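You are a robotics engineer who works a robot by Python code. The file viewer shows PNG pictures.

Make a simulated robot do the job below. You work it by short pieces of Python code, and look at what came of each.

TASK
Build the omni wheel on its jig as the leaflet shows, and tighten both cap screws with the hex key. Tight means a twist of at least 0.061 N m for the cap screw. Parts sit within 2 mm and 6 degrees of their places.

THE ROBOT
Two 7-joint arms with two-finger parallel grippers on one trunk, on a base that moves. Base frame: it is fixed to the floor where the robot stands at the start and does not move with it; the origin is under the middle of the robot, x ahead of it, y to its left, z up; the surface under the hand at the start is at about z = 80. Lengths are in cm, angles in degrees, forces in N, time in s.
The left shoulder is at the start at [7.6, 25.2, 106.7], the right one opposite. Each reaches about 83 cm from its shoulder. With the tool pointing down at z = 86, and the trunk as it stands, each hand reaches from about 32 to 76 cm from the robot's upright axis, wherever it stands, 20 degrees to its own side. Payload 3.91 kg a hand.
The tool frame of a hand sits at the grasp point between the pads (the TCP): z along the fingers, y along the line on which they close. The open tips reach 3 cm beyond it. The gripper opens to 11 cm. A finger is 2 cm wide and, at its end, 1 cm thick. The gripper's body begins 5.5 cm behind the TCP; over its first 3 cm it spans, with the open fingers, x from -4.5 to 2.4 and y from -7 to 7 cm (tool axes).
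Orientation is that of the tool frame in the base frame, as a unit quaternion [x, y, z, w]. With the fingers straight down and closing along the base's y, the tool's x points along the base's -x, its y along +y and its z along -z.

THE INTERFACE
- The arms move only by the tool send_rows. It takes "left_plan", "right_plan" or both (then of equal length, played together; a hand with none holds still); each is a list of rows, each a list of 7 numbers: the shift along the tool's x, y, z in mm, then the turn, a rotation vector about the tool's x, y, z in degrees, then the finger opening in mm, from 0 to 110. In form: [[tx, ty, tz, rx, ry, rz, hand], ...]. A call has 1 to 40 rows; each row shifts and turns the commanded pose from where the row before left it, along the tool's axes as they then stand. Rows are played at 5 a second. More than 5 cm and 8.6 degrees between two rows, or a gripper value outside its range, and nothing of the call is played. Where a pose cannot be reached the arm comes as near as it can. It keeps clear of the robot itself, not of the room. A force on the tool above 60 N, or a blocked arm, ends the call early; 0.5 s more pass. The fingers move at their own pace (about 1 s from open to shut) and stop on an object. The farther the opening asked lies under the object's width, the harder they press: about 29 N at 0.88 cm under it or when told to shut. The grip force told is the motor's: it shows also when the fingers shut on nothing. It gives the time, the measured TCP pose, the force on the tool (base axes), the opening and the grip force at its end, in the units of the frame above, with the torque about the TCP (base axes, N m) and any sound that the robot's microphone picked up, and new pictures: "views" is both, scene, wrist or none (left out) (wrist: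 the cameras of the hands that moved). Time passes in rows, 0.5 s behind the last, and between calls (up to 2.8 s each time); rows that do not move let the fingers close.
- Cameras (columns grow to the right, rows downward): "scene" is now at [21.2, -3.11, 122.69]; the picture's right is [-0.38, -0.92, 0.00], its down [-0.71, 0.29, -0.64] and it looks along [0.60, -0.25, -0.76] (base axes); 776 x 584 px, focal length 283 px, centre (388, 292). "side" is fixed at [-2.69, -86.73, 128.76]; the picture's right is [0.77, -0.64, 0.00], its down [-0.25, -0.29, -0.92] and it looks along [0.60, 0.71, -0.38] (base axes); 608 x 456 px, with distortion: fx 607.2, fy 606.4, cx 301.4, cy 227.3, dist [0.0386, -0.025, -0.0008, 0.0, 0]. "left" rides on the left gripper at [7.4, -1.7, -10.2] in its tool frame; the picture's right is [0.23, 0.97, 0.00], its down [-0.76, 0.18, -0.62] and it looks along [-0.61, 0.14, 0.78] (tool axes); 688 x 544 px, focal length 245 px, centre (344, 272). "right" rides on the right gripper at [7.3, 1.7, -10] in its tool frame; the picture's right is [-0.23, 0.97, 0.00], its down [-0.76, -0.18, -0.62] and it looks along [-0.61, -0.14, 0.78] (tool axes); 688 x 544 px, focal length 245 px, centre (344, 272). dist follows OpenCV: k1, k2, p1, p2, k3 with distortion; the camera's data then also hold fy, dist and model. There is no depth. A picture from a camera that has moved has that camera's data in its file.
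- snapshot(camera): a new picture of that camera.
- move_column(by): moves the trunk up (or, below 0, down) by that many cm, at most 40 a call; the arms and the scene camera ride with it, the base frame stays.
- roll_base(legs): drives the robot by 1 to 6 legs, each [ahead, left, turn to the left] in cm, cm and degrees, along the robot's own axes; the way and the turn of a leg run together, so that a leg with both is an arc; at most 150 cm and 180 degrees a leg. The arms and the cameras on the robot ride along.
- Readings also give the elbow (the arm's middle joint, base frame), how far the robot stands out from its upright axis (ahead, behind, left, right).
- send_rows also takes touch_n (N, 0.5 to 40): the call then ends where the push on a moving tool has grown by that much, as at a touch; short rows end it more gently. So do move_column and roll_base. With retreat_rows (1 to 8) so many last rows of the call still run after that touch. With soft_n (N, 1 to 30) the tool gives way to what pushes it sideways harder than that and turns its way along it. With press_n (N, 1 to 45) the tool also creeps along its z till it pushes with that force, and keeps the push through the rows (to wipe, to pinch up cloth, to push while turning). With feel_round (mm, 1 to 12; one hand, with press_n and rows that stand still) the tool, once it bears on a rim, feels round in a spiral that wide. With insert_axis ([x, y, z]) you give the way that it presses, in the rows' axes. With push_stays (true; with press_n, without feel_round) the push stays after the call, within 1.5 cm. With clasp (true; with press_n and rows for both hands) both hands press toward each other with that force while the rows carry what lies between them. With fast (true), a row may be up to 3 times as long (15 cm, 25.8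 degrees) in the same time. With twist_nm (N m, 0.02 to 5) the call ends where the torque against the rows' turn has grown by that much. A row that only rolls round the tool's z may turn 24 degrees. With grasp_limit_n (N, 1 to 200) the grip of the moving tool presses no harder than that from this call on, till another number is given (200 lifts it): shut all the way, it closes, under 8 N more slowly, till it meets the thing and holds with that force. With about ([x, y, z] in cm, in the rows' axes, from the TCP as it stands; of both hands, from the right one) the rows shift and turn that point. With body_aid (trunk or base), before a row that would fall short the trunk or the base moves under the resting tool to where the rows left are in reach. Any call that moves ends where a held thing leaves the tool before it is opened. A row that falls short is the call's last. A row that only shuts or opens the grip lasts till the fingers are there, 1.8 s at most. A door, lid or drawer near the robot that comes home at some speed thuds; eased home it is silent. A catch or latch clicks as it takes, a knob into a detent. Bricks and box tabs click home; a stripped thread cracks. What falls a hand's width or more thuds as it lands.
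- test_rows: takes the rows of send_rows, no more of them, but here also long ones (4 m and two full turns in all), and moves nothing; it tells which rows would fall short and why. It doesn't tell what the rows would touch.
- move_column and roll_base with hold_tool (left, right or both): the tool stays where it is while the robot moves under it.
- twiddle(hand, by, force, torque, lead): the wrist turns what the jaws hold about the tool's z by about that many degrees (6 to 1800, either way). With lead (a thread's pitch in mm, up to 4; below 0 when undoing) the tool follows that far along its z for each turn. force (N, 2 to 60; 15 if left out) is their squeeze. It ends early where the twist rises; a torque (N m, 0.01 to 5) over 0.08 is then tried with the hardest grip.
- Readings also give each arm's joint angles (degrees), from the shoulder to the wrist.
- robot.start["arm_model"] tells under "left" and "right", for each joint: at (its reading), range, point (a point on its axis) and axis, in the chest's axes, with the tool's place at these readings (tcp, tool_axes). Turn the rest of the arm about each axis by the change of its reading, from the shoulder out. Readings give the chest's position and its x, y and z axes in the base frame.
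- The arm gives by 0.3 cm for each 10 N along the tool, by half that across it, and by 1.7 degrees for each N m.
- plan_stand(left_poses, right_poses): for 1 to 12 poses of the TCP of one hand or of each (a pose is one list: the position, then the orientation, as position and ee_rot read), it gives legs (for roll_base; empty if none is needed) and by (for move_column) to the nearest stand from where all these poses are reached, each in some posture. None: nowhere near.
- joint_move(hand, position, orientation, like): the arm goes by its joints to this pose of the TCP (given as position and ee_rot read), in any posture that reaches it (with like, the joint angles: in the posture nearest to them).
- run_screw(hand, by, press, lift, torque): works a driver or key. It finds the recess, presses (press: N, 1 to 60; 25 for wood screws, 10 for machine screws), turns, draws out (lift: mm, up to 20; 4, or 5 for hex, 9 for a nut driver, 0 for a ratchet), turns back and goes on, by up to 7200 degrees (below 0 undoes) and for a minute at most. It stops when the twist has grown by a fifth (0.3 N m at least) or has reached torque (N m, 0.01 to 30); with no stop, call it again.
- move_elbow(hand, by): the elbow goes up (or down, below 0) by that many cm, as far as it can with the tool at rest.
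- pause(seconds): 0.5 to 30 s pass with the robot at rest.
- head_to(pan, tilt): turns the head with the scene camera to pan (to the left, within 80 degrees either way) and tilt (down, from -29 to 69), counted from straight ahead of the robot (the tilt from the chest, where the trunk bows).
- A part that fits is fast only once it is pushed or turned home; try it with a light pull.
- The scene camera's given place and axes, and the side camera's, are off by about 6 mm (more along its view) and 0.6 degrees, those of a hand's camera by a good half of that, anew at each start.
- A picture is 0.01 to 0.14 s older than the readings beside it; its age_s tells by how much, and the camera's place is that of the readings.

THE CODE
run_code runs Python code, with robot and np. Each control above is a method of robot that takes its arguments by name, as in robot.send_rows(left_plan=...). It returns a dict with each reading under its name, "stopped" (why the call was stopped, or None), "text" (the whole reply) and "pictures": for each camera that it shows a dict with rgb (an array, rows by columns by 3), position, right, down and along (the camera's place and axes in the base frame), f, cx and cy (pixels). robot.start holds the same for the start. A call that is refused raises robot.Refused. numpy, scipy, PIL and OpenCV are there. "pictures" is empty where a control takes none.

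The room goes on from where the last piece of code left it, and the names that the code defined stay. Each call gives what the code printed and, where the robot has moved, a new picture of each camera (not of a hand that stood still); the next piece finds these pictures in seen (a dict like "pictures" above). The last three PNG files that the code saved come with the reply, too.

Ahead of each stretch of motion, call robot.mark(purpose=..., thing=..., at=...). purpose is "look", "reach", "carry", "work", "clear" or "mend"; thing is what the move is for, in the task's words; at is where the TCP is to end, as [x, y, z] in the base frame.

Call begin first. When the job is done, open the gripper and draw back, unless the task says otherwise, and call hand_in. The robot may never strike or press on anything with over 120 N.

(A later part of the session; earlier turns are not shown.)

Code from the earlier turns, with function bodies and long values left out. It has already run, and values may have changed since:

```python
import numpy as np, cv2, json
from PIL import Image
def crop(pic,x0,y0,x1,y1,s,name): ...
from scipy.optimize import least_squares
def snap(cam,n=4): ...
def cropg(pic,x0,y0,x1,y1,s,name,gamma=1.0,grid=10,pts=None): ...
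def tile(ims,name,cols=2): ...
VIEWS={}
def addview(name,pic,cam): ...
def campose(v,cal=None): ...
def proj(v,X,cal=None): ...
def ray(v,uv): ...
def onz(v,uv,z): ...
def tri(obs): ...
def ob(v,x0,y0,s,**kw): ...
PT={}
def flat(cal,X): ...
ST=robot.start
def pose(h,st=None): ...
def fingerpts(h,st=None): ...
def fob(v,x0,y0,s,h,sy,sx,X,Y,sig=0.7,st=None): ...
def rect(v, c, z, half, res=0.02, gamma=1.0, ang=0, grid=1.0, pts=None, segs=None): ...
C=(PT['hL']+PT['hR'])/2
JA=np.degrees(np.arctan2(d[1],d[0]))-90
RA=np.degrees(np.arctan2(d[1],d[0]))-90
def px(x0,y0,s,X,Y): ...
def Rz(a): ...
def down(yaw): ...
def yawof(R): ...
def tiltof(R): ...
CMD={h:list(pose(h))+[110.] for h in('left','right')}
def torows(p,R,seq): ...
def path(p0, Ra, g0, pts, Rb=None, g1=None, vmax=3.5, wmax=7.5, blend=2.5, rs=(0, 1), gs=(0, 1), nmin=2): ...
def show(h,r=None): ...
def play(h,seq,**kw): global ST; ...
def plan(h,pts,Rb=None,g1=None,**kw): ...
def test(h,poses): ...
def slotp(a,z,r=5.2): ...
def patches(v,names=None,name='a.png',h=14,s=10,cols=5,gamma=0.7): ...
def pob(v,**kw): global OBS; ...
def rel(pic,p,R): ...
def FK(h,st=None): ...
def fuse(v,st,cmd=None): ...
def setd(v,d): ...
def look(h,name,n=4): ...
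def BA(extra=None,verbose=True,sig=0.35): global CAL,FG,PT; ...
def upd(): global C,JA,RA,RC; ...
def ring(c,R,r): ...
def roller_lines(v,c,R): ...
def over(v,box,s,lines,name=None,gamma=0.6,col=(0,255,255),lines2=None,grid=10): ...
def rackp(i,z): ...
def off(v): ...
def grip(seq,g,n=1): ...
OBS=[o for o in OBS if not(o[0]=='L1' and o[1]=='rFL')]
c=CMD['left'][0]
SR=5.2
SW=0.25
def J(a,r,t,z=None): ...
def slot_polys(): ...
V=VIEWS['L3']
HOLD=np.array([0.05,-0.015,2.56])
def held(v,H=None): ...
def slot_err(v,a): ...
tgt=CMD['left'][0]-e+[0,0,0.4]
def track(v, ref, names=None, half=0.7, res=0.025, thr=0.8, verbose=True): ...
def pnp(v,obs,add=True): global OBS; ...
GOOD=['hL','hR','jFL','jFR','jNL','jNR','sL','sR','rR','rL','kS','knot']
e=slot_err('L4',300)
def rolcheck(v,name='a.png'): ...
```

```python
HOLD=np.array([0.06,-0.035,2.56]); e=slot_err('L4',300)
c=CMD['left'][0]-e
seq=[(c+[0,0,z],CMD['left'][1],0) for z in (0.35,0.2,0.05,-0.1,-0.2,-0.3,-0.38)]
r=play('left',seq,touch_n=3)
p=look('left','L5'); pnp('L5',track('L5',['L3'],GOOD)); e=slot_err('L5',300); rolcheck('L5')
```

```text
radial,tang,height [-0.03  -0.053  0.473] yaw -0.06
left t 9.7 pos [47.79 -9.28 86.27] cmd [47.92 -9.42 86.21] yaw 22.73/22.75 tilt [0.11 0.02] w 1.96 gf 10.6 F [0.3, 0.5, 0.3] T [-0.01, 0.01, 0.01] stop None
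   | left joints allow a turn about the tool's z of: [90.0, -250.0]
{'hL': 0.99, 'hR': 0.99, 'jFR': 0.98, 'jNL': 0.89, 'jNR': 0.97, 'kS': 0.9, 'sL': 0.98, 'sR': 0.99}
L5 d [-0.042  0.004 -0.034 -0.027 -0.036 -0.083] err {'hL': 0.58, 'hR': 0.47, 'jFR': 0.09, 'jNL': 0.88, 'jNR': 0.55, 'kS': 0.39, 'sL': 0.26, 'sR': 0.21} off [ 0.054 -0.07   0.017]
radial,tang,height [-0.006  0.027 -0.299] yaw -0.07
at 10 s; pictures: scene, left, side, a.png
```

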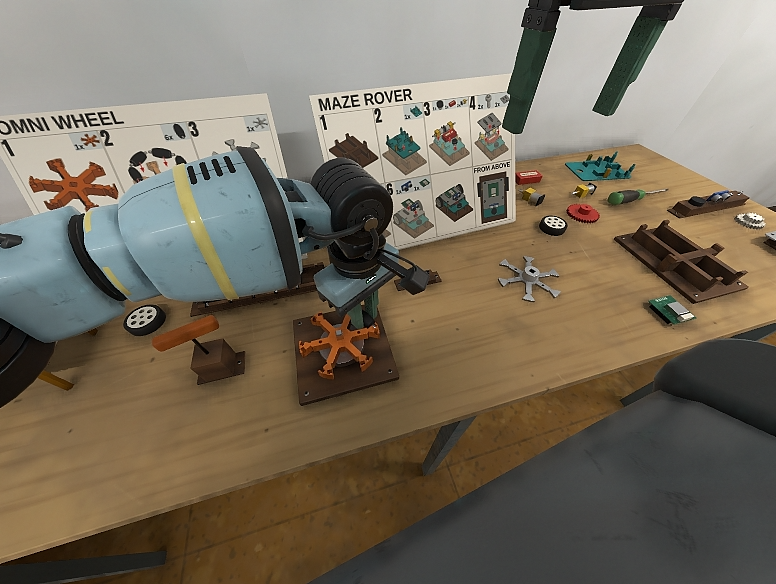

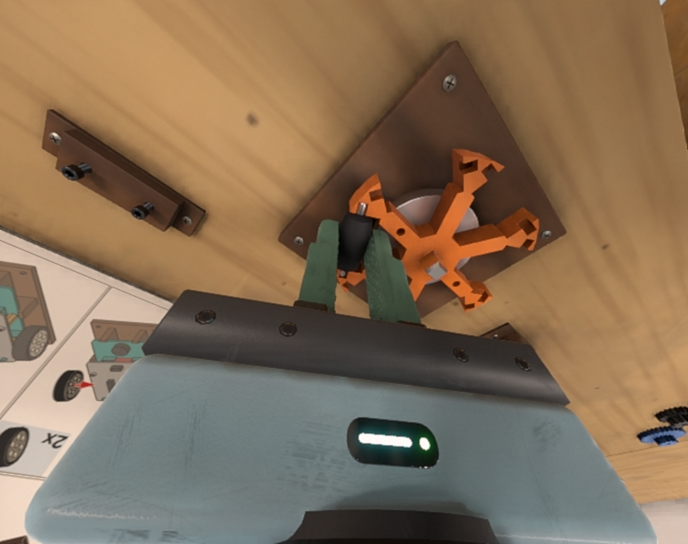

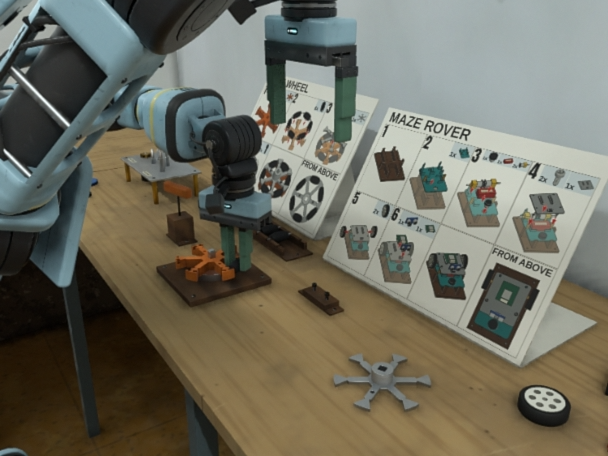

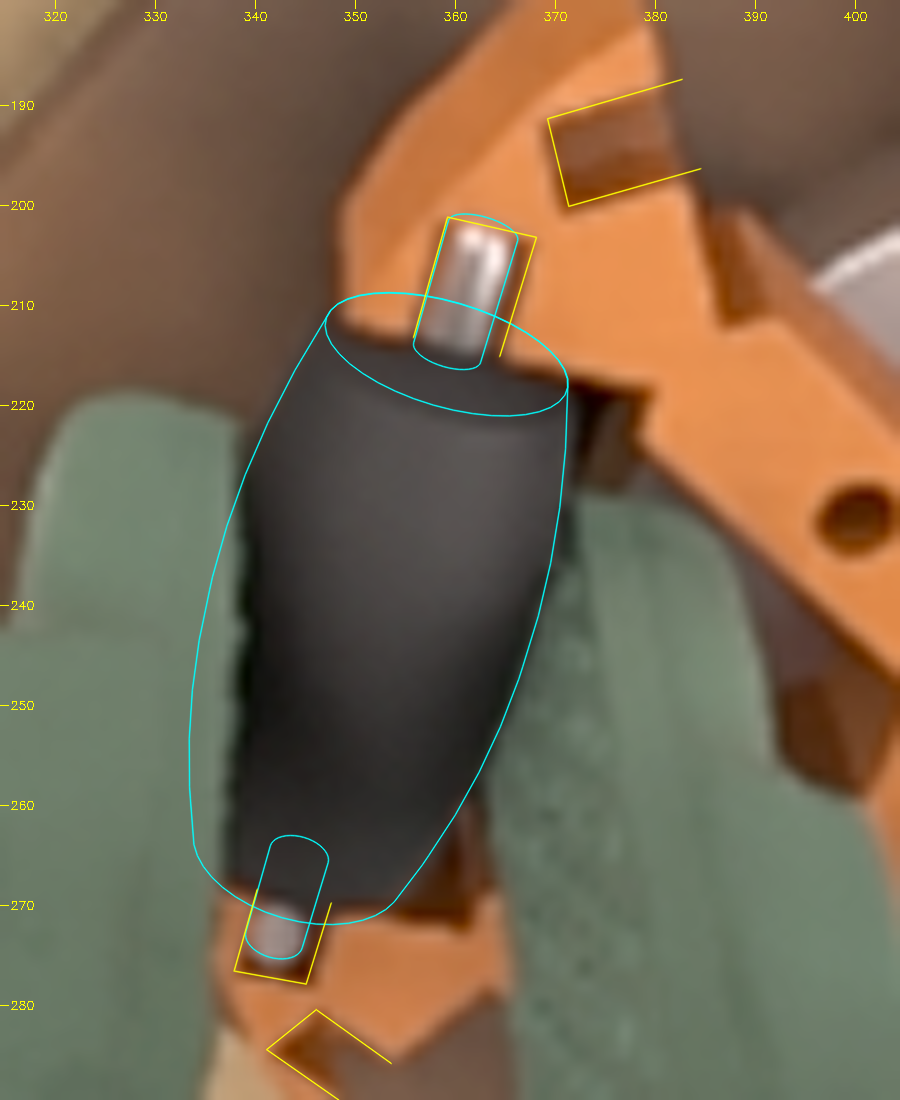

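```python
NAMES=['first','second','third','fourth','fifth','sixth']
def release_and_fetch(i):
    c,Rc,_=CMD['left']
    robot.mark(purpose='clear',thing=NAMES[i-1]+' roller',at=c.round(2).tolist())
    play('left',[(c,Rc,24)]*2)
    g=rackp(i,84.26)+[0.06,0.02,0.02]
    robot.mark(purpose='reach',thing=NAMES[i]+' roller',at=g.round(2).tolist())
    s1=[(c+[0,0,0.6],Rc,24),(c+[0,0,1.8],Rc,24)]
    s2=path(*s1[-1],[np.r_[c[:2],89.8],np.r_[g[:2],89.3],g+[0,0,2.2]],down(RA),32,vmax=3.2,rs=(.08,.8),gs=(.1,.7),blend=2)
    s3=[(g+[0,0,z],down(RA),32) for z in(1.3,0.5,0)]
    return play('left',s1+s2+s3)
r=release_and_fetch(1)
p=look('left','L6'); pnp('L6',track('L6',['L2'],GOOD))
print((held('L6')-rackp(1,81.7))@Rz(RA))
over('L6',(290,160,430,300),7,roller_lines('L6',held('L6'),VIEWS['L6']['tR']),'a.png')
q=snap('side',3); cropg(q,160,225,270,295,10,'b.png',gamma=.7)
```

```text
left t 10.5 pos [47.78 -9.28 86.27] cmd [47.92 -9.42 86.21] yaw 22.73/22.75 tilt [0.11 0.02] w 2.36 gf 0.1 F [0.2, -0.7, -0.3] T [0.0, -0.02, -0.01] stop None
   | left_mean force: [-0.25, 0.03, 0.03]
   | right_mean force: [0.11, 0.36, -0.42]
   | left joints allow a turn about the tool's z of: [90.0, -250.0]
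left t 13.7 pos [63.28 -0.57 84.22] cmd [63.41 -0.78 84.28] yaw -7.34/-7.25 tilt [0. 0.] w 3.08 gf 0.0 F [0.7, -0.1, -0.7] T [0.02, 0.03, 0.01] stop None
   | left joints allow a turn about the tool's z of: [30.0, -310.0]
{'knot': 0.98, 'rR': 0.85}
L6 d [ 0.032 -0.091  0.009  0.001 -0.003 -0.034] err {'knot': 0.41, 'rR': 0.36} off [ 0.117 -0.079  0.046]
[-0.128  0.058 -0.026]
at 14 s; pictures: scene, left, side, a.png, b.png
```

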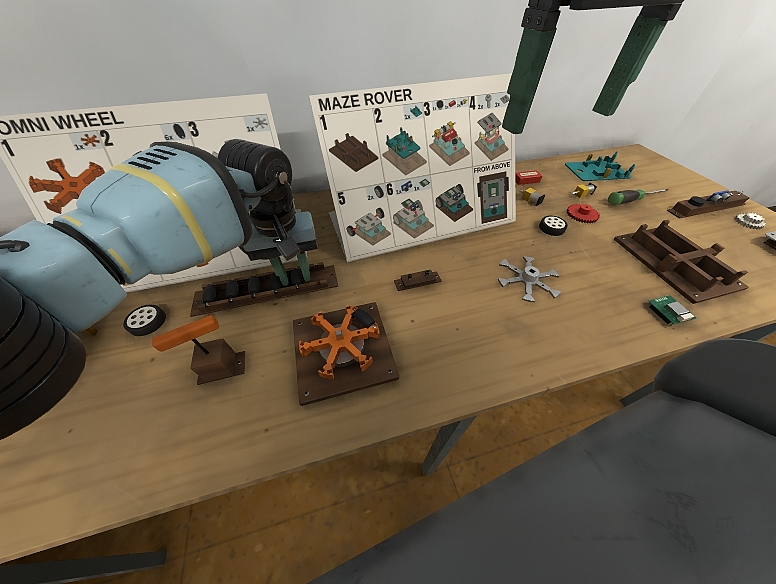

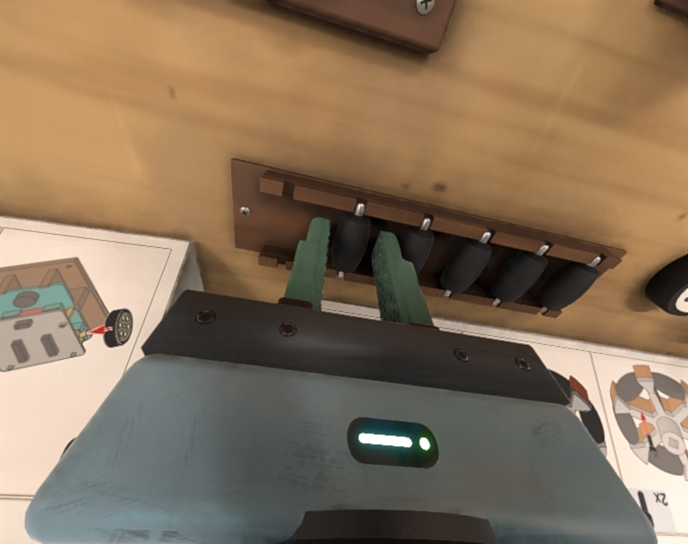

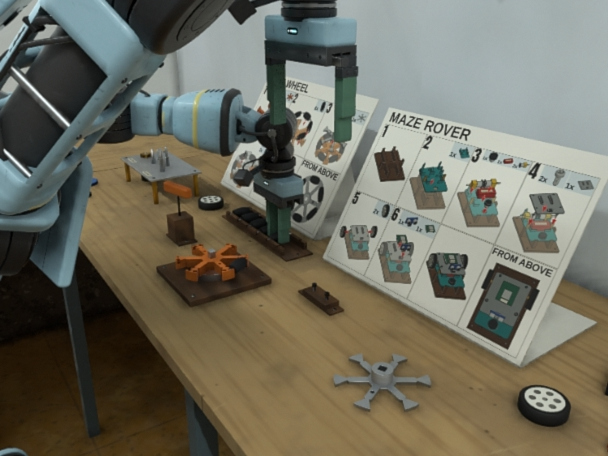

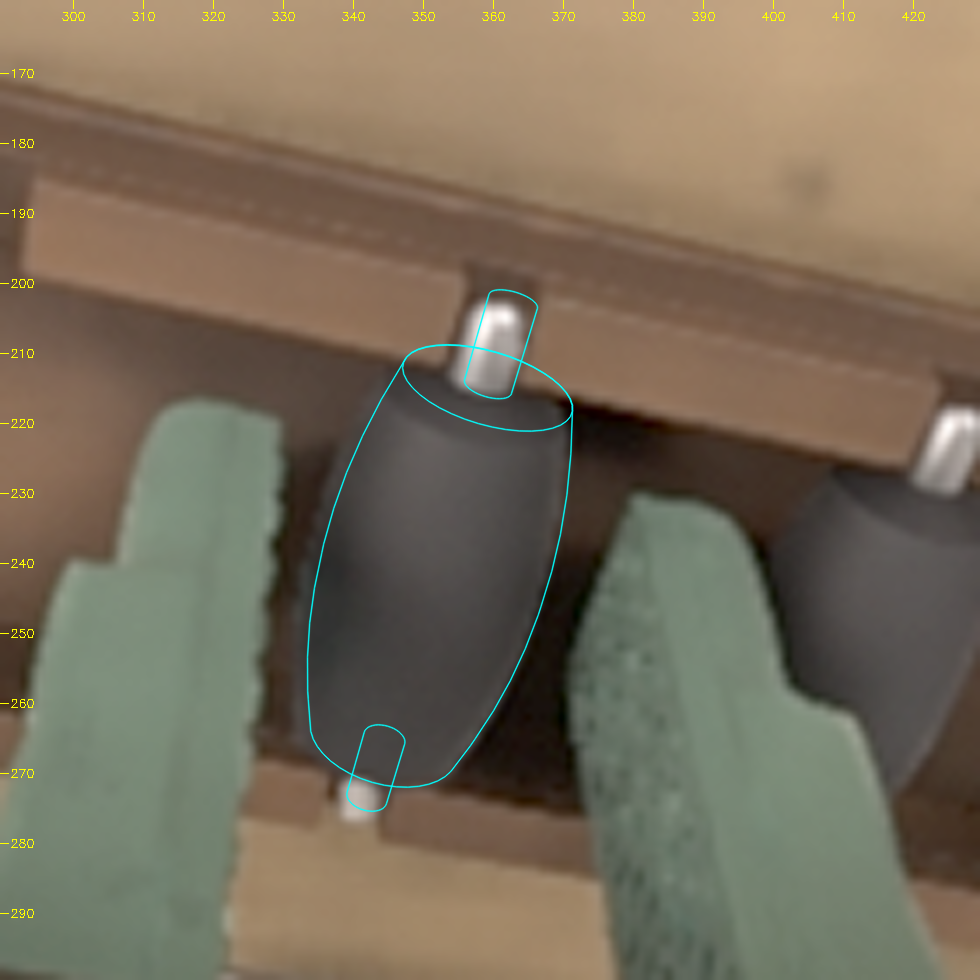

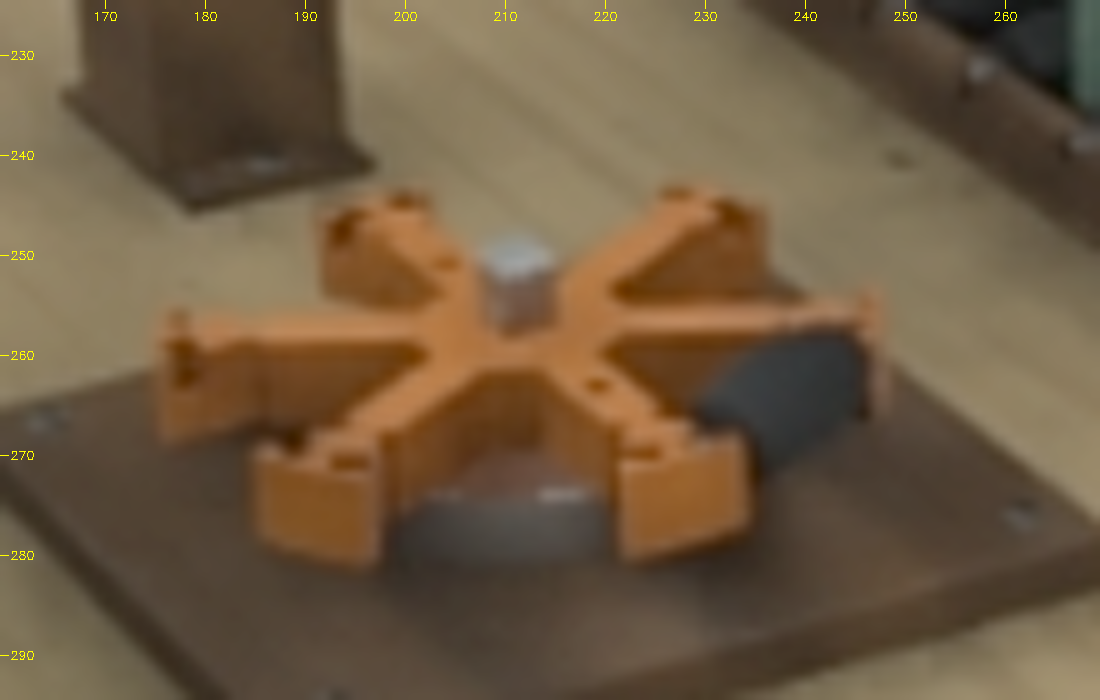

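```python
def grip_and_carry(i,a,yaw):
    c,Rc,_=CMD['left']
    play('left',[(c,Rc,0)]*2)
    assert 1.85<ST['left_grip_width']<2.1
    g=slotp(a,C[2]+2.56+0.65)+[0.06,-0.05,0.08]
    robot.mark(purpose='carry',thing=NAMES[i]+' roller',at=(g-[0,0,1.1]).round(2).tolist())
    s1=[(c+[0,0,0.5],Rc,0),(c+[0,0,1.5],Rc,0)]
    s2=path(*s1[-1],[np.r_[c[:2],90.2],np.r_[g[:2],90.2],g],down(JA+yaw),0,vmax=3,wmax=8.3,rs=(.03,.92),blend=2)
    return play('left',s1+s2)
H0=HOLD.copy(); HOLD=(rackp(1,81.7)-VIEWS['L6']['tp'])@VIEWS['L6']['tR']+[0.05,0,0]; print(HOLD); HOLD[1]=-0.035
r=grip_and_carry(1,240,-30)
p=look('left','L7'); pnp('L7',track('L7',['L3','L2'],GOOD,thr=0.7)); e=slot_err('L7',240); rolcheck('L7')
over('L7',(250,170,500,330),5.5,roller_lines('L7',slotp(300,C[2]-0.5),Rz(JA+30)),'b.png',gamma=0.7,lines2=[proj('L7',q) for q in slot_polys()])
patches('L7',GOOD,'c.png')
```

```text
[-0.018 -0.093  2.534]
left t 14.9 pos [63.27 -0.78 84.26] cmd [63.41 -0.78 84.28] yaw -7.22/-7.25 tilt [-0.01 -0.11] w 1.96 gf 10.0 F [-0.3, -3.1, 0.6] T [-0.08, 0.01, -0.01] stop None
   | left_mean force: [-0.22, -1.17, -0.14]
   | right_mean force: [-0.12, -0.02, -0.14]
   | left joints allow a turn about the tool's z of: [30.0, -310.0]
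left t 17.9 pos [42.63 -8.86 87.07] cmd [42.7  -8.81 87.22] yaw -37.20/-37.26 tilt [-0.25 -0.04] w 1.96 gf 10.0 F [0.2, -0.2, -0.5] T [-0.01, 0.0, 0.05] stop None
   | left joints allow a turn about the tool's z of: [40.0, -300.0]
{'knot': 0.95, 'hL': 0.99, 'jFR': 0.9, 'jNL': 0.72, 'jNR': 0.79, 'kS': 0.85}
L7 d [ 0.081 -0.047  0.033 -0.064  0.006  0.036] err {'knot': 0.09, 'hL': 0.3, 'jFR': 0.41, 'jNL': 0.78, 'jNR': 0.31, 'kS': 0.44} off [0.011 0.045 0.125]
radial,tang,height [0.093 0.112 0.631] yaw 0.1
at 18 s; pictures: scene, left, side, a.png, b.png, c.png
```

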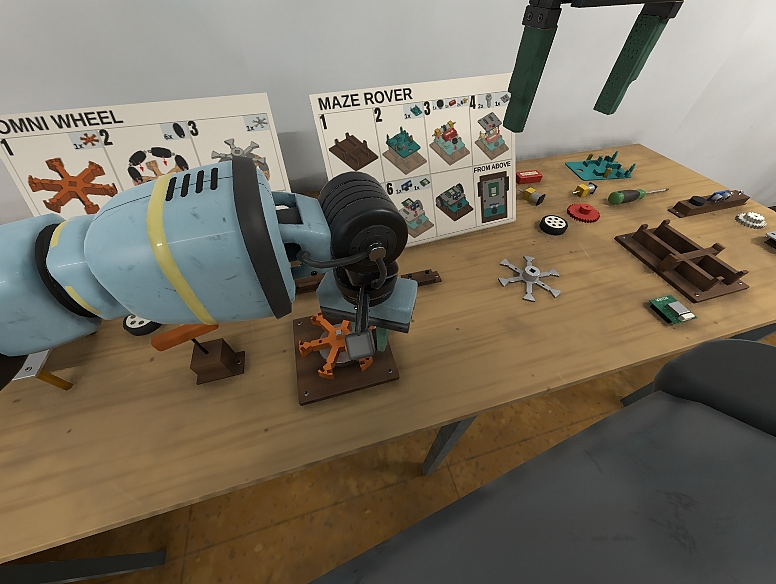

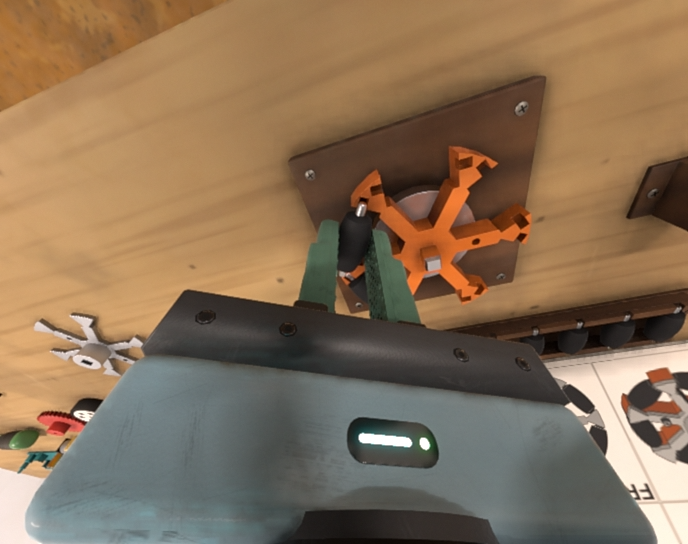

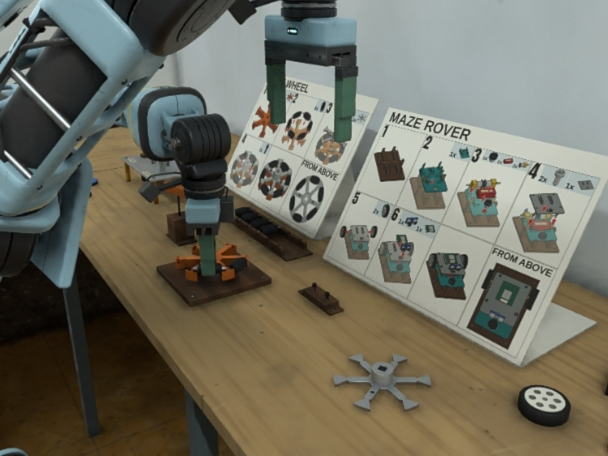

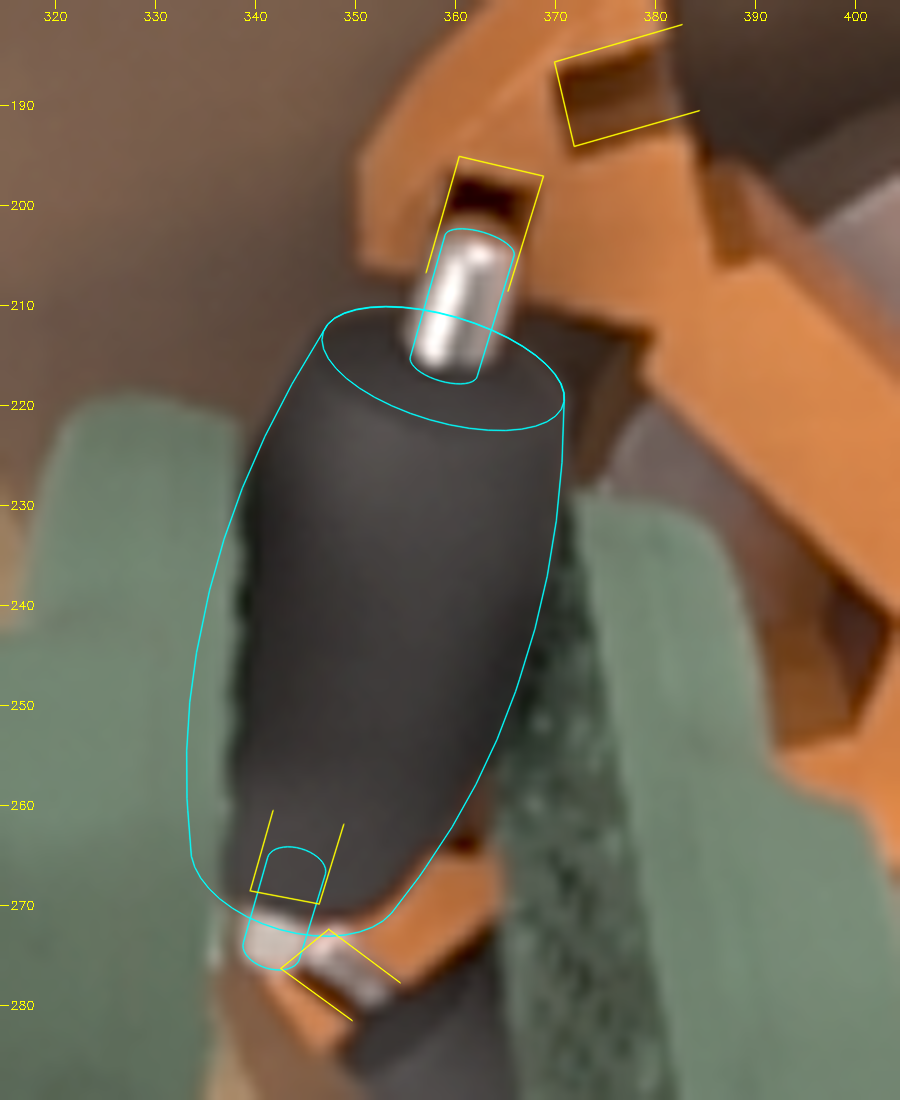

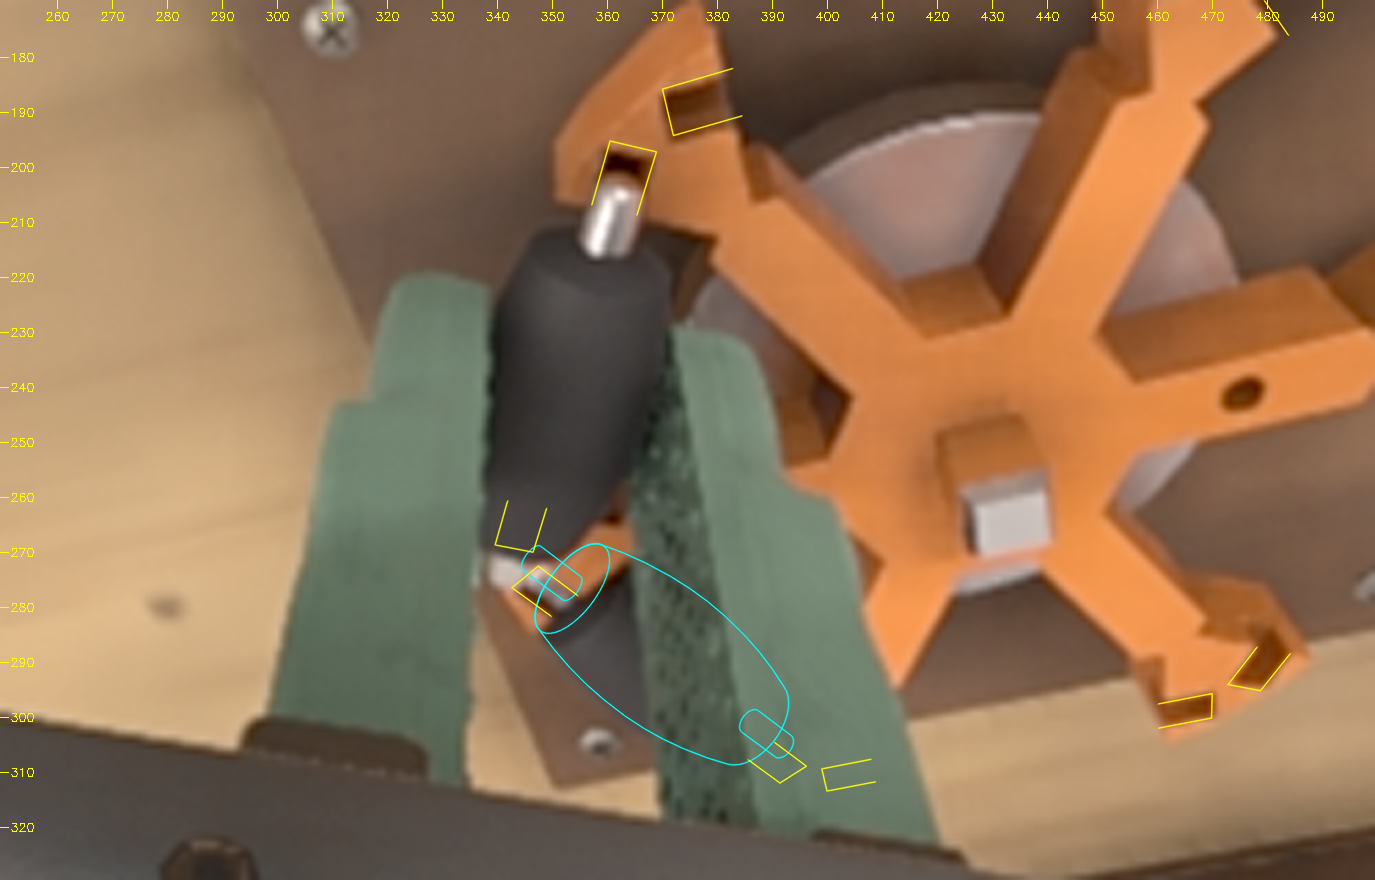

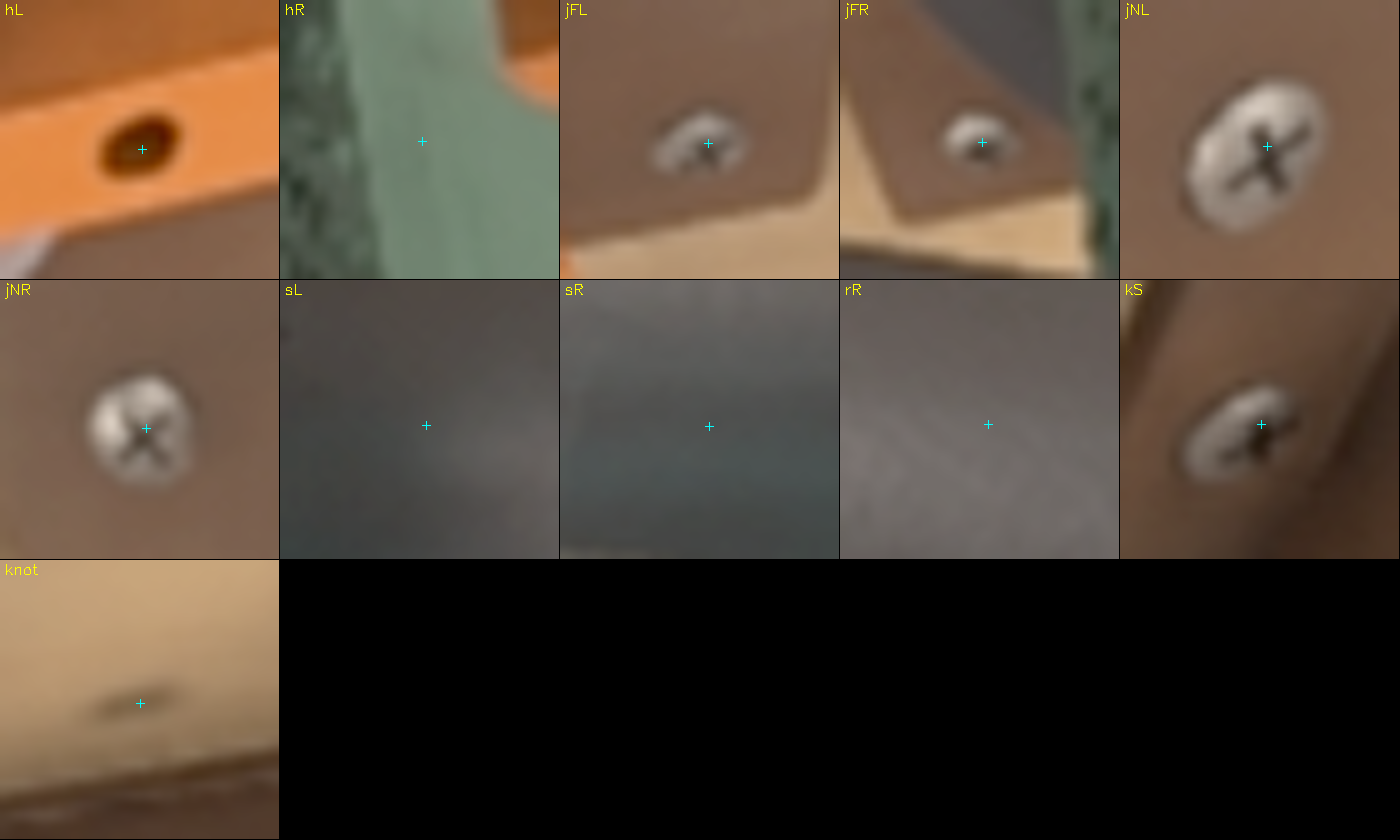

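```python
from scipy.ndimage import map_coordinates
def samp(img,uv): return np.stack([map_coordinates(img[...,c].astype(float),[uv[...,1]-.5,uv[...,0]-.5],order=1,mode='nearest') for c in range(3)],-1)
def outline(slots=True,step=0.12):
    P=[];N=[];ID=[]
    poly=[(1.83,0),(1.83,.46),(4.0,1.715),(4.0,2.03)]+([(4.95,2.03),(4.95,2.70),(5.45,2.70),(5.45,2.03)] if slots else [])+[(5.82,2.03),(5.62,2.58),(5.36,3.09)]
    for a in range(0,360,60):
        for s in(-1,1):
            for k in range(len(poly)-1):
                A=np.array(poly[k]);B=np.array(poly[k+1]);L=np.linalg.norm(B-A);d=(B-A)/L;n=np.array([d[1],-d[0]])
                for t in np.linspace(.12,L-.12,max(1,int((L-.2)/step)+1)):
                    P.append(Rz(a)@np.r_[(A+d*t)*[1,s],0]);N.append(Rz(a)@np.r_[n*[1,s],0]);ID.append(k)
    return np.array(P),np.array(N),np.array(ID)
def edgefit(v,P,N,c0,a0,inside,zs=0.05,rng=(2.5,1.5,1.0),name=None,minG=10):
    img=VIEWS[v]['rgb']; x=np.zeros(4)
    W=lambda x,P: c0+x[:3]+P@Rz(a0+x[3]).T
    for rg in rng:
        u=proj(v,W(x,P)); T=np.cross([0,0,1],N); t=proj(v,W(x,P+.01*T))-u; n=np.stack([t[:,1],-t[:,0]],1); n/=np.linalg.norm(n,axis=1)[:,None]
        n*=np.sign(((proj(v,W(x,P+.01*N))-u)*n).sum(1))[:,None]
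        ds=np.arange(-rg,rg+.01,.1); q=u[:,None]+ds[None,:,None]*n[:,None]
        lin=lambda c:(c/255)**1.6*255
        G=sum(w*np.linalg.norm(lin(samp(img,q+h*n[:,None]))-lin(samp(img,q-h*n[:,None])),axis=2) for h,w in((.5,.5),(1.0,.5)))
        k=G.argmax(1); d=ds[k]; e=u+d[:,None]*n
        ok=(k>0)&(k<len(ds)-1)&(G.max(1)>minG)&inside(samp(img,e-1.6*n),samp(img,e+1.6*n))
        f=lambda x: np.r_[((proj(v,W(x,P[ok]))-e[ok])*n[ok]).sum(1)/0.4,3*x[2]/zs]
        x=least_squares(f,x,loss='soft_l1').x
    res=((e-proj(v,W(x,P)))*n).sum(1)
    print(v,'edgefit',x.round(3),'n',ok.sum(),'rms',res[ok].std().round(2),'mean',res[ok].mean().round(2))
    if name:
        lo=np.maximum(u.min(0).astype(int)-8,0);hi=u.max(0).astype(int)+8
        over(v,(*lo,*hi),5,[[a,b] for a,b in zip(proj(v,W(x,P))[ok],e[ok])],name,gamma=.8)
    return c0+x[:3],a0+x[3],res,ok
OP,ON,OID=outline()
isor=lambda c,o:(c[:,0]>150)&(c[:,0]>1.35*c[:,1])&(c[:,0]>o[:,0])&(o[:,0]>o[:,1])
for v in ['left0','right0','L3','L4','L5','L7']:
    c,a,res,ok=edgefit(v,OP,ON,C,JA,isor,zs=.3,name='a.png')
    print([res[ok&(OID==k)].mean().round(2).item() for k in range(10)])
```

```text
left0 edgefit [0.02  0.025 0.066 0.007] n 601 rms 0.21 mean -0.01
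[-0.14, -0.01, -0.02, -0.09, -0.21, -0.09, 0.16, -0.07, 0.17, 0.22]
right0 edgefit [ 0.002 -0.017  0.065  0.09 ] n 527 rms 0.19 mean -0.11
[-0.23, -0.08, -0.01, -0.18, -0.26, -0.25, 0.03, -0.19, 0.13, 0.09]
L3 edgefit [-0.025 -0.04  -0.005 -0.065] n 429 rms 0.23 mean -0.22
[-0.37, -0.17, -0.08, -0.31, -0.54, -0.38, -0.13, -0.38, -0.05, 0.07]
L4 edgefit [-0.014 -0.019 -0.002 -0.082] n 431 rms 0.24 mean -0.21
[-0.41, -0.15, -0.17, -0.31, -0.57, -0.37, -0.08, -0.36, 0.03, 0.05]
L5 edgefit [ 0.001 -0.001 -0.029  0.552] n 457 rms 0.24 mean -0.24
[-0.44, -0.18, -0.09, -0.3, -0.62, -0.38, -0.12, -0.34, 0.01, 0.01]
L7 edgefit [ 0.014 -0.008 -0.002  0.595] n 436 rms 0.24 mean -0.2
[-0.37, -0.16, -0.14, -0.27, -0.52, -0.35, -0.05, -0.37, 0.07, 0.07]
at 18 s; pictures: a.png
```

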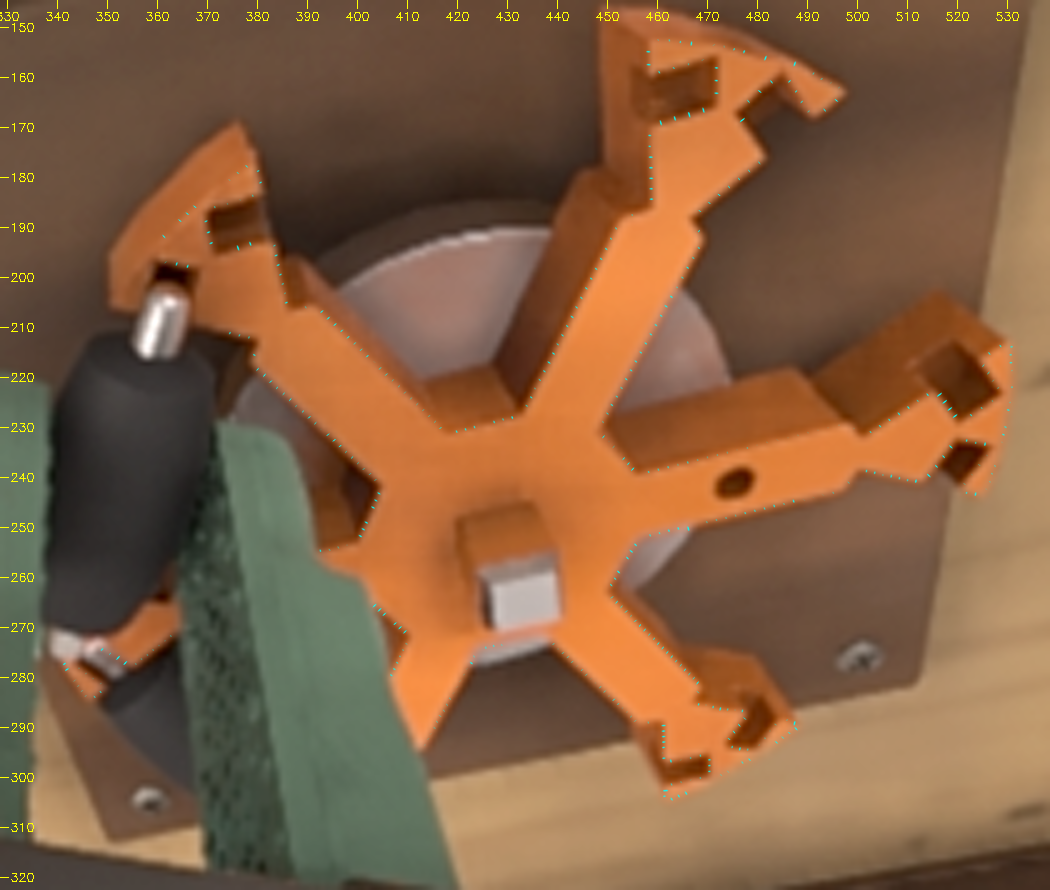

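```python
OBS=[o for o in OBS if not(o[0] in('L5','L7') and o[1] in('hL','hR'))]
GOOD=['jFL','jFR','jNL','jNR','sL','sR','rR','rL','kS','knot']
C0=C.copy(); JA0=JA; SR=5.19; SW=0.26
def slotp(a,z,r=5.19): return np.r_[C[:2]+(Rz(JA+a)@[r,0,0])[:2],z]
def fit_orange(v):
    global C,JA
    C,JA,_,_=edgefit(v,OP,ON,C,JA,isor,zs=.15,rng=(3.5,2.5,1.5,1.0))
def lower(v,a,yaw,v2,bias=(0,0)):
    e=slot_err(v,a); c=CMD['left'][0]-e+np.r_[bias,0]
    Rn=Rz(JA+yaw-yawof(VIEWS[v]['tR']))@CMD['left'][1]
    play('left',[(c+[0,0,z],Rn,0) for z in (0.5,0.3,0.1,-0.1,-0.3,-0.45)],touch_n=4)
    look('left',v2); fit_orange(v2); slot_err(v2,a); rolcheck(v2)
fit_orange('L7')
lower('L7',240,-30,'L8')
```

```text
L7 edgefit [ 0.014 -0.008 -0.001  0.595] n 436 rms 0.24 mean -0.19
radial,tang,height [0.106 0.042 0.632] yaw -0.49
left t 19.4 pos [42.52 -8.67 86.19] cmd [42.73 -8.7  86.14] yaw -36.72/-36.77 tilt [-0.22 -0.29] w 1.96 gf 10.6 F [-0.6, -2.0, 1.0] T [-0.08, -0.01, -0.02] stop None
   | left joints allow a turn about the tool's z of: [40.0, -300.0]
L8 edgefit [-0.111  0.001 -0.006 -0.108] n 447 rms 0.26 mean -0.2
radial,tang,height [-0.039 -0.088 -0.256] yaw 0.07
at 19 s; pictures: scene, left, side, a.png
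```

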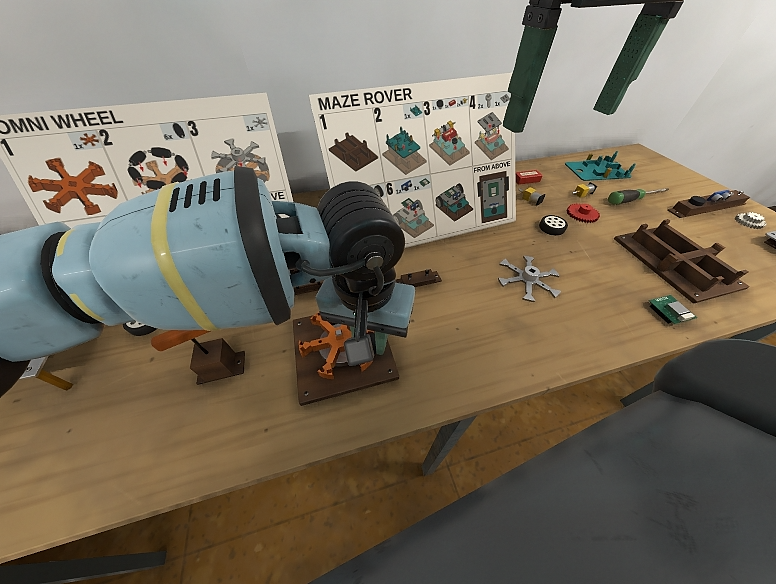

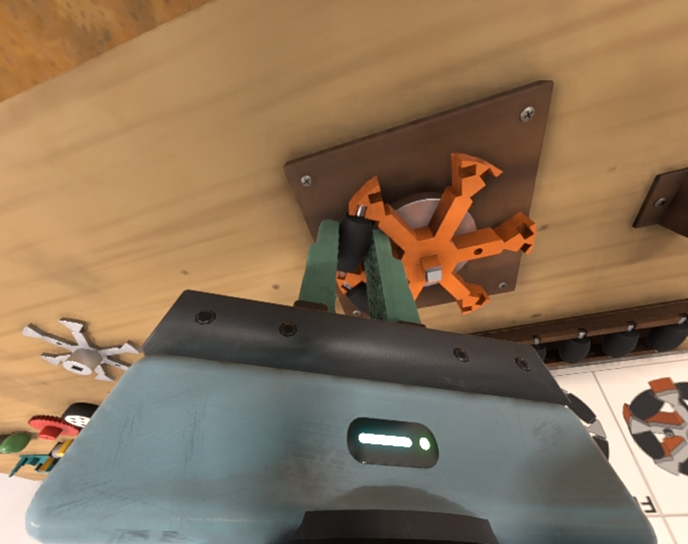

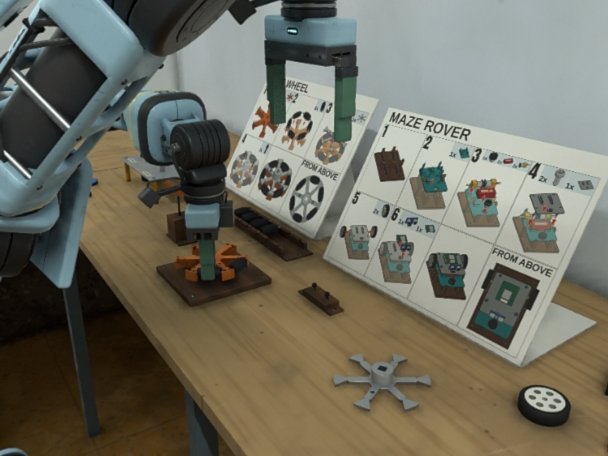

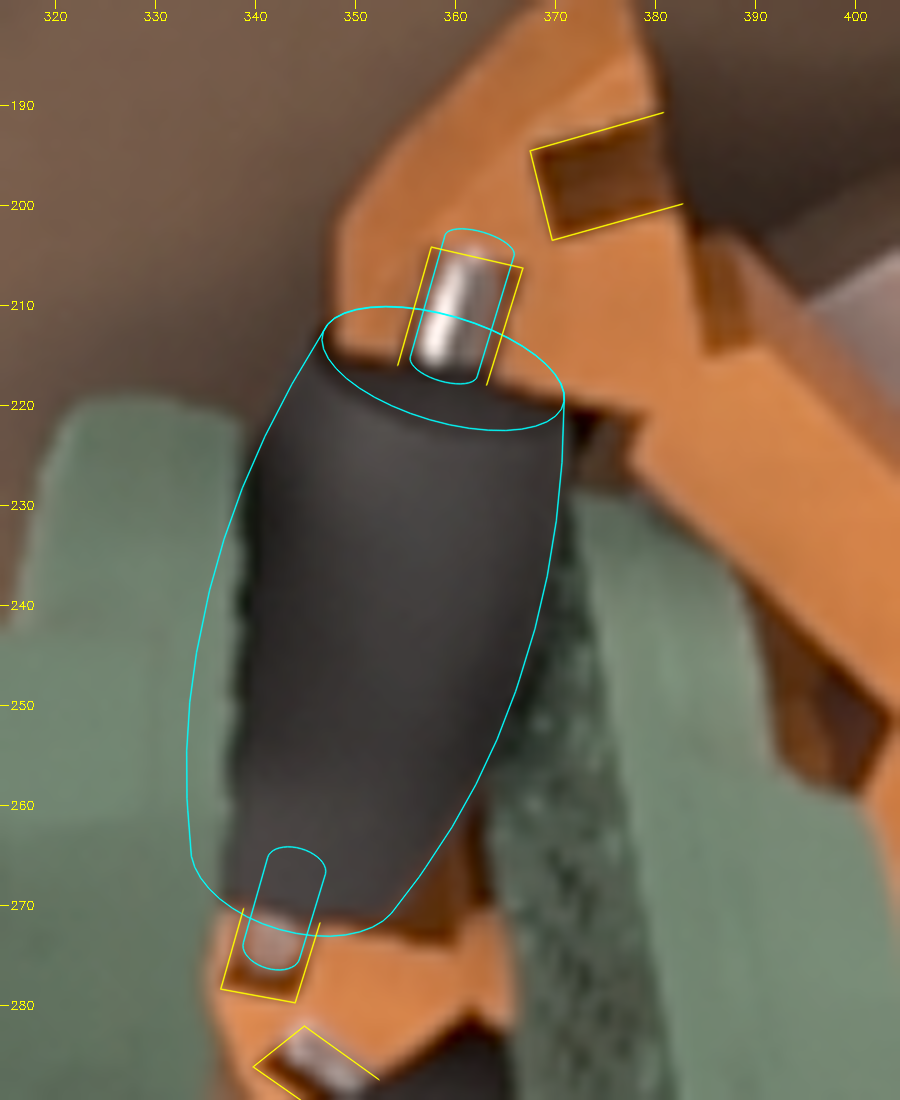

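```python
C=C0.copy()
def at_rack(v,i):
    global HOLD
    look('left',v); pnp(v,track(v,['L2'],['knot','rR','jFL'],thr=.7),add=False)
    HOLD=(rackp(i,81.7)-VIEWS[v]['tp'])@VIEWS[v]['tR']+[0.05,0,0]; print('HOLD',HOLD)
    q=snap('side',3)
    tile([over(v,(300,180,410,290),6,roller_lines(v,held(v),VIEWS[v]['tR'])),cropg(q,160,205,270,315,6,None,gamma=.7)],'a.png')
    HOLD[1]=-0.035
release_and_fetch(2); at_rack('L9',2)
```

```text
left t 20.5 pos [42.71 -8.62 86.06] cmd [42.73 -8.7  86.14] yaw -36.72/-36.77 tilt [0. 0.] w 2.61 gf 0.1 F [0.0, 0.5, 0.2] T [-0.01, 0.0, -0.01] stop None
   | left_mean force: [-0.73, -0.63, 0.81]
   | right_mean force: [0.16, 0.26, 0.17]
   | left joints allow a turn about the tool's z of: [40.0, -300.0]
left t 24.0 pos [63.99  3.29 84.37] cmd [63.92  3.17 84.28] yaw -7.34/-7.25 tilt [-0.01 -0.11] w 3.32 gf 0.0 F [-0.6, -0.2, 0.4] T [0.06, 0.03, 0.0] stop None
   | left joints allow a turn about the tool's z of: [30.0, -310.0]
{'knot': 0.97, 'rR': 0.79}
L9 d [-0.037 -0.1   -0.011  0.005  0.004 -0.052] err {'knot': 0.4, 'rR': 0.61} off [ 0.084 -0.01  -0.016]
HOLD [ 0.024 -0.026  2.596]
at 24 s; pictures: scene, left, side, a.png
```

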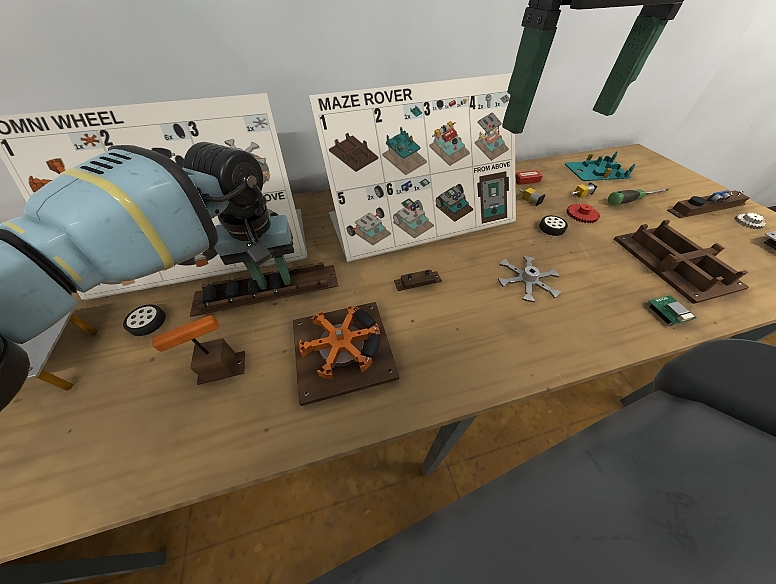

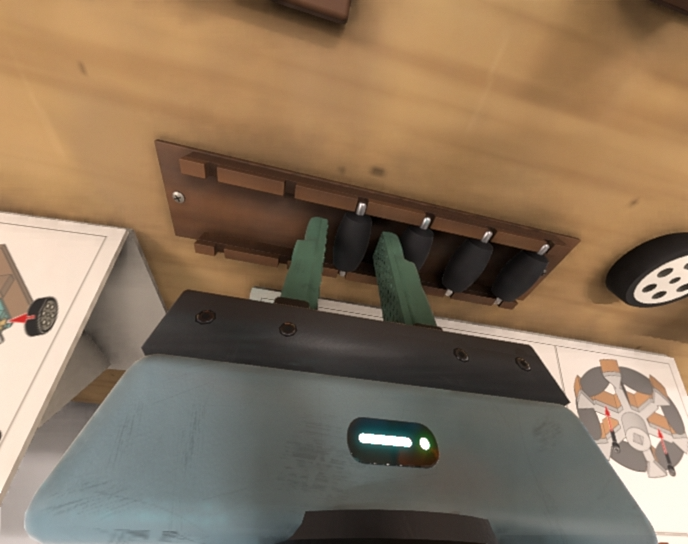

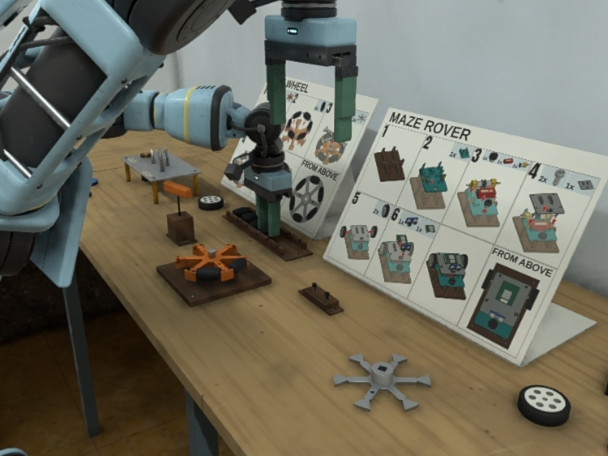

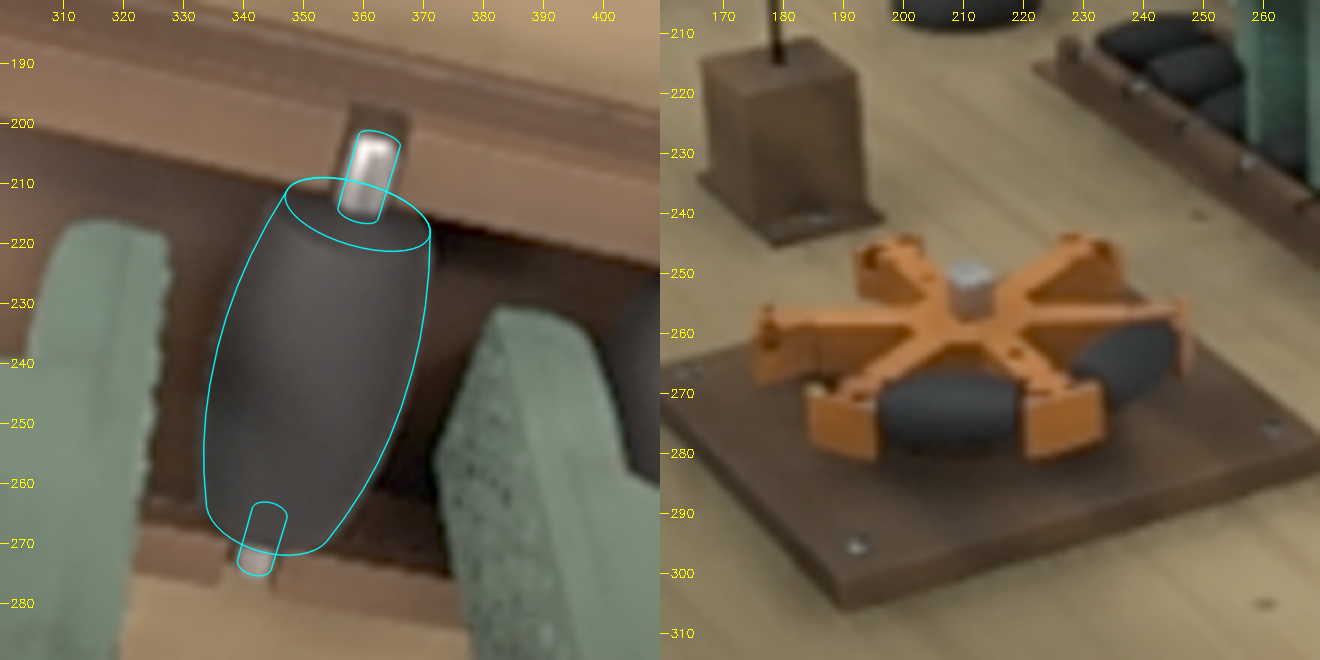

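```python
JA=JA0-0.5
def hover(v,a):
    look('left',v); pnp(v,track(v,['L3','L2','L7'],GOOD,thr=0.75)); fit_orange(v); slot_err(v,a); rolcheck(v); print(C,JA)
r=grip_and_carry(2,0,90); hover('L10',0); patches('L10',GOOD,'c.png')
```

```text
left t 25.4 pos [64.    3.29 84.38] cmd [63.92  3.17 84.28] yaw -7.34/-7.25 tilt [-0.01 -0.11] w 1.99 gf 11.4 F [-0.3, -0.8, 0.4] T [-0.03, 0.01, 0.01] stop None
   | left_mean force: [0.01, -0.12, -0.03]
   | right_mean force: [-0.02, 0.09, 0.11]
   | left joints allow a turn about the tool's z of: [30.0, -310.0]
left t 29.1 pos [50.85 -5.32 87.21] cmd [50.99 -5.37 87.22] yaw 82.30/82.24 tilt [0. 0.] w 1.99 gf 11.0 F [0.0, 0.5, 0.3] T [0.01, 0.02, 0.02] stop None
   | left joints allow a turn about the tool's z of: [150.0, -190.0]
{'knot': 0.95, 'rR': 0.84, 'jFR': 0.88}
L10 d [-0.032 -0.072  0.027 -0.016 -0.009 -0.053] err {'knot': 0.81, 'rR': 0.33, 'jFR': 0.64} off [ 0.123 -0.052 -0.012]
L10 edgefit [-0.095 -0.034  0.039 -0.491] n 413 rms 0.24 mean -0.23
radial,tang,height [0.06  0.062 0.666] yaw 0.5
[45.696 -4.655 83.972] -8.251678920039632
at 29 s; pictures: scene, left, side, a.png, c.png
```

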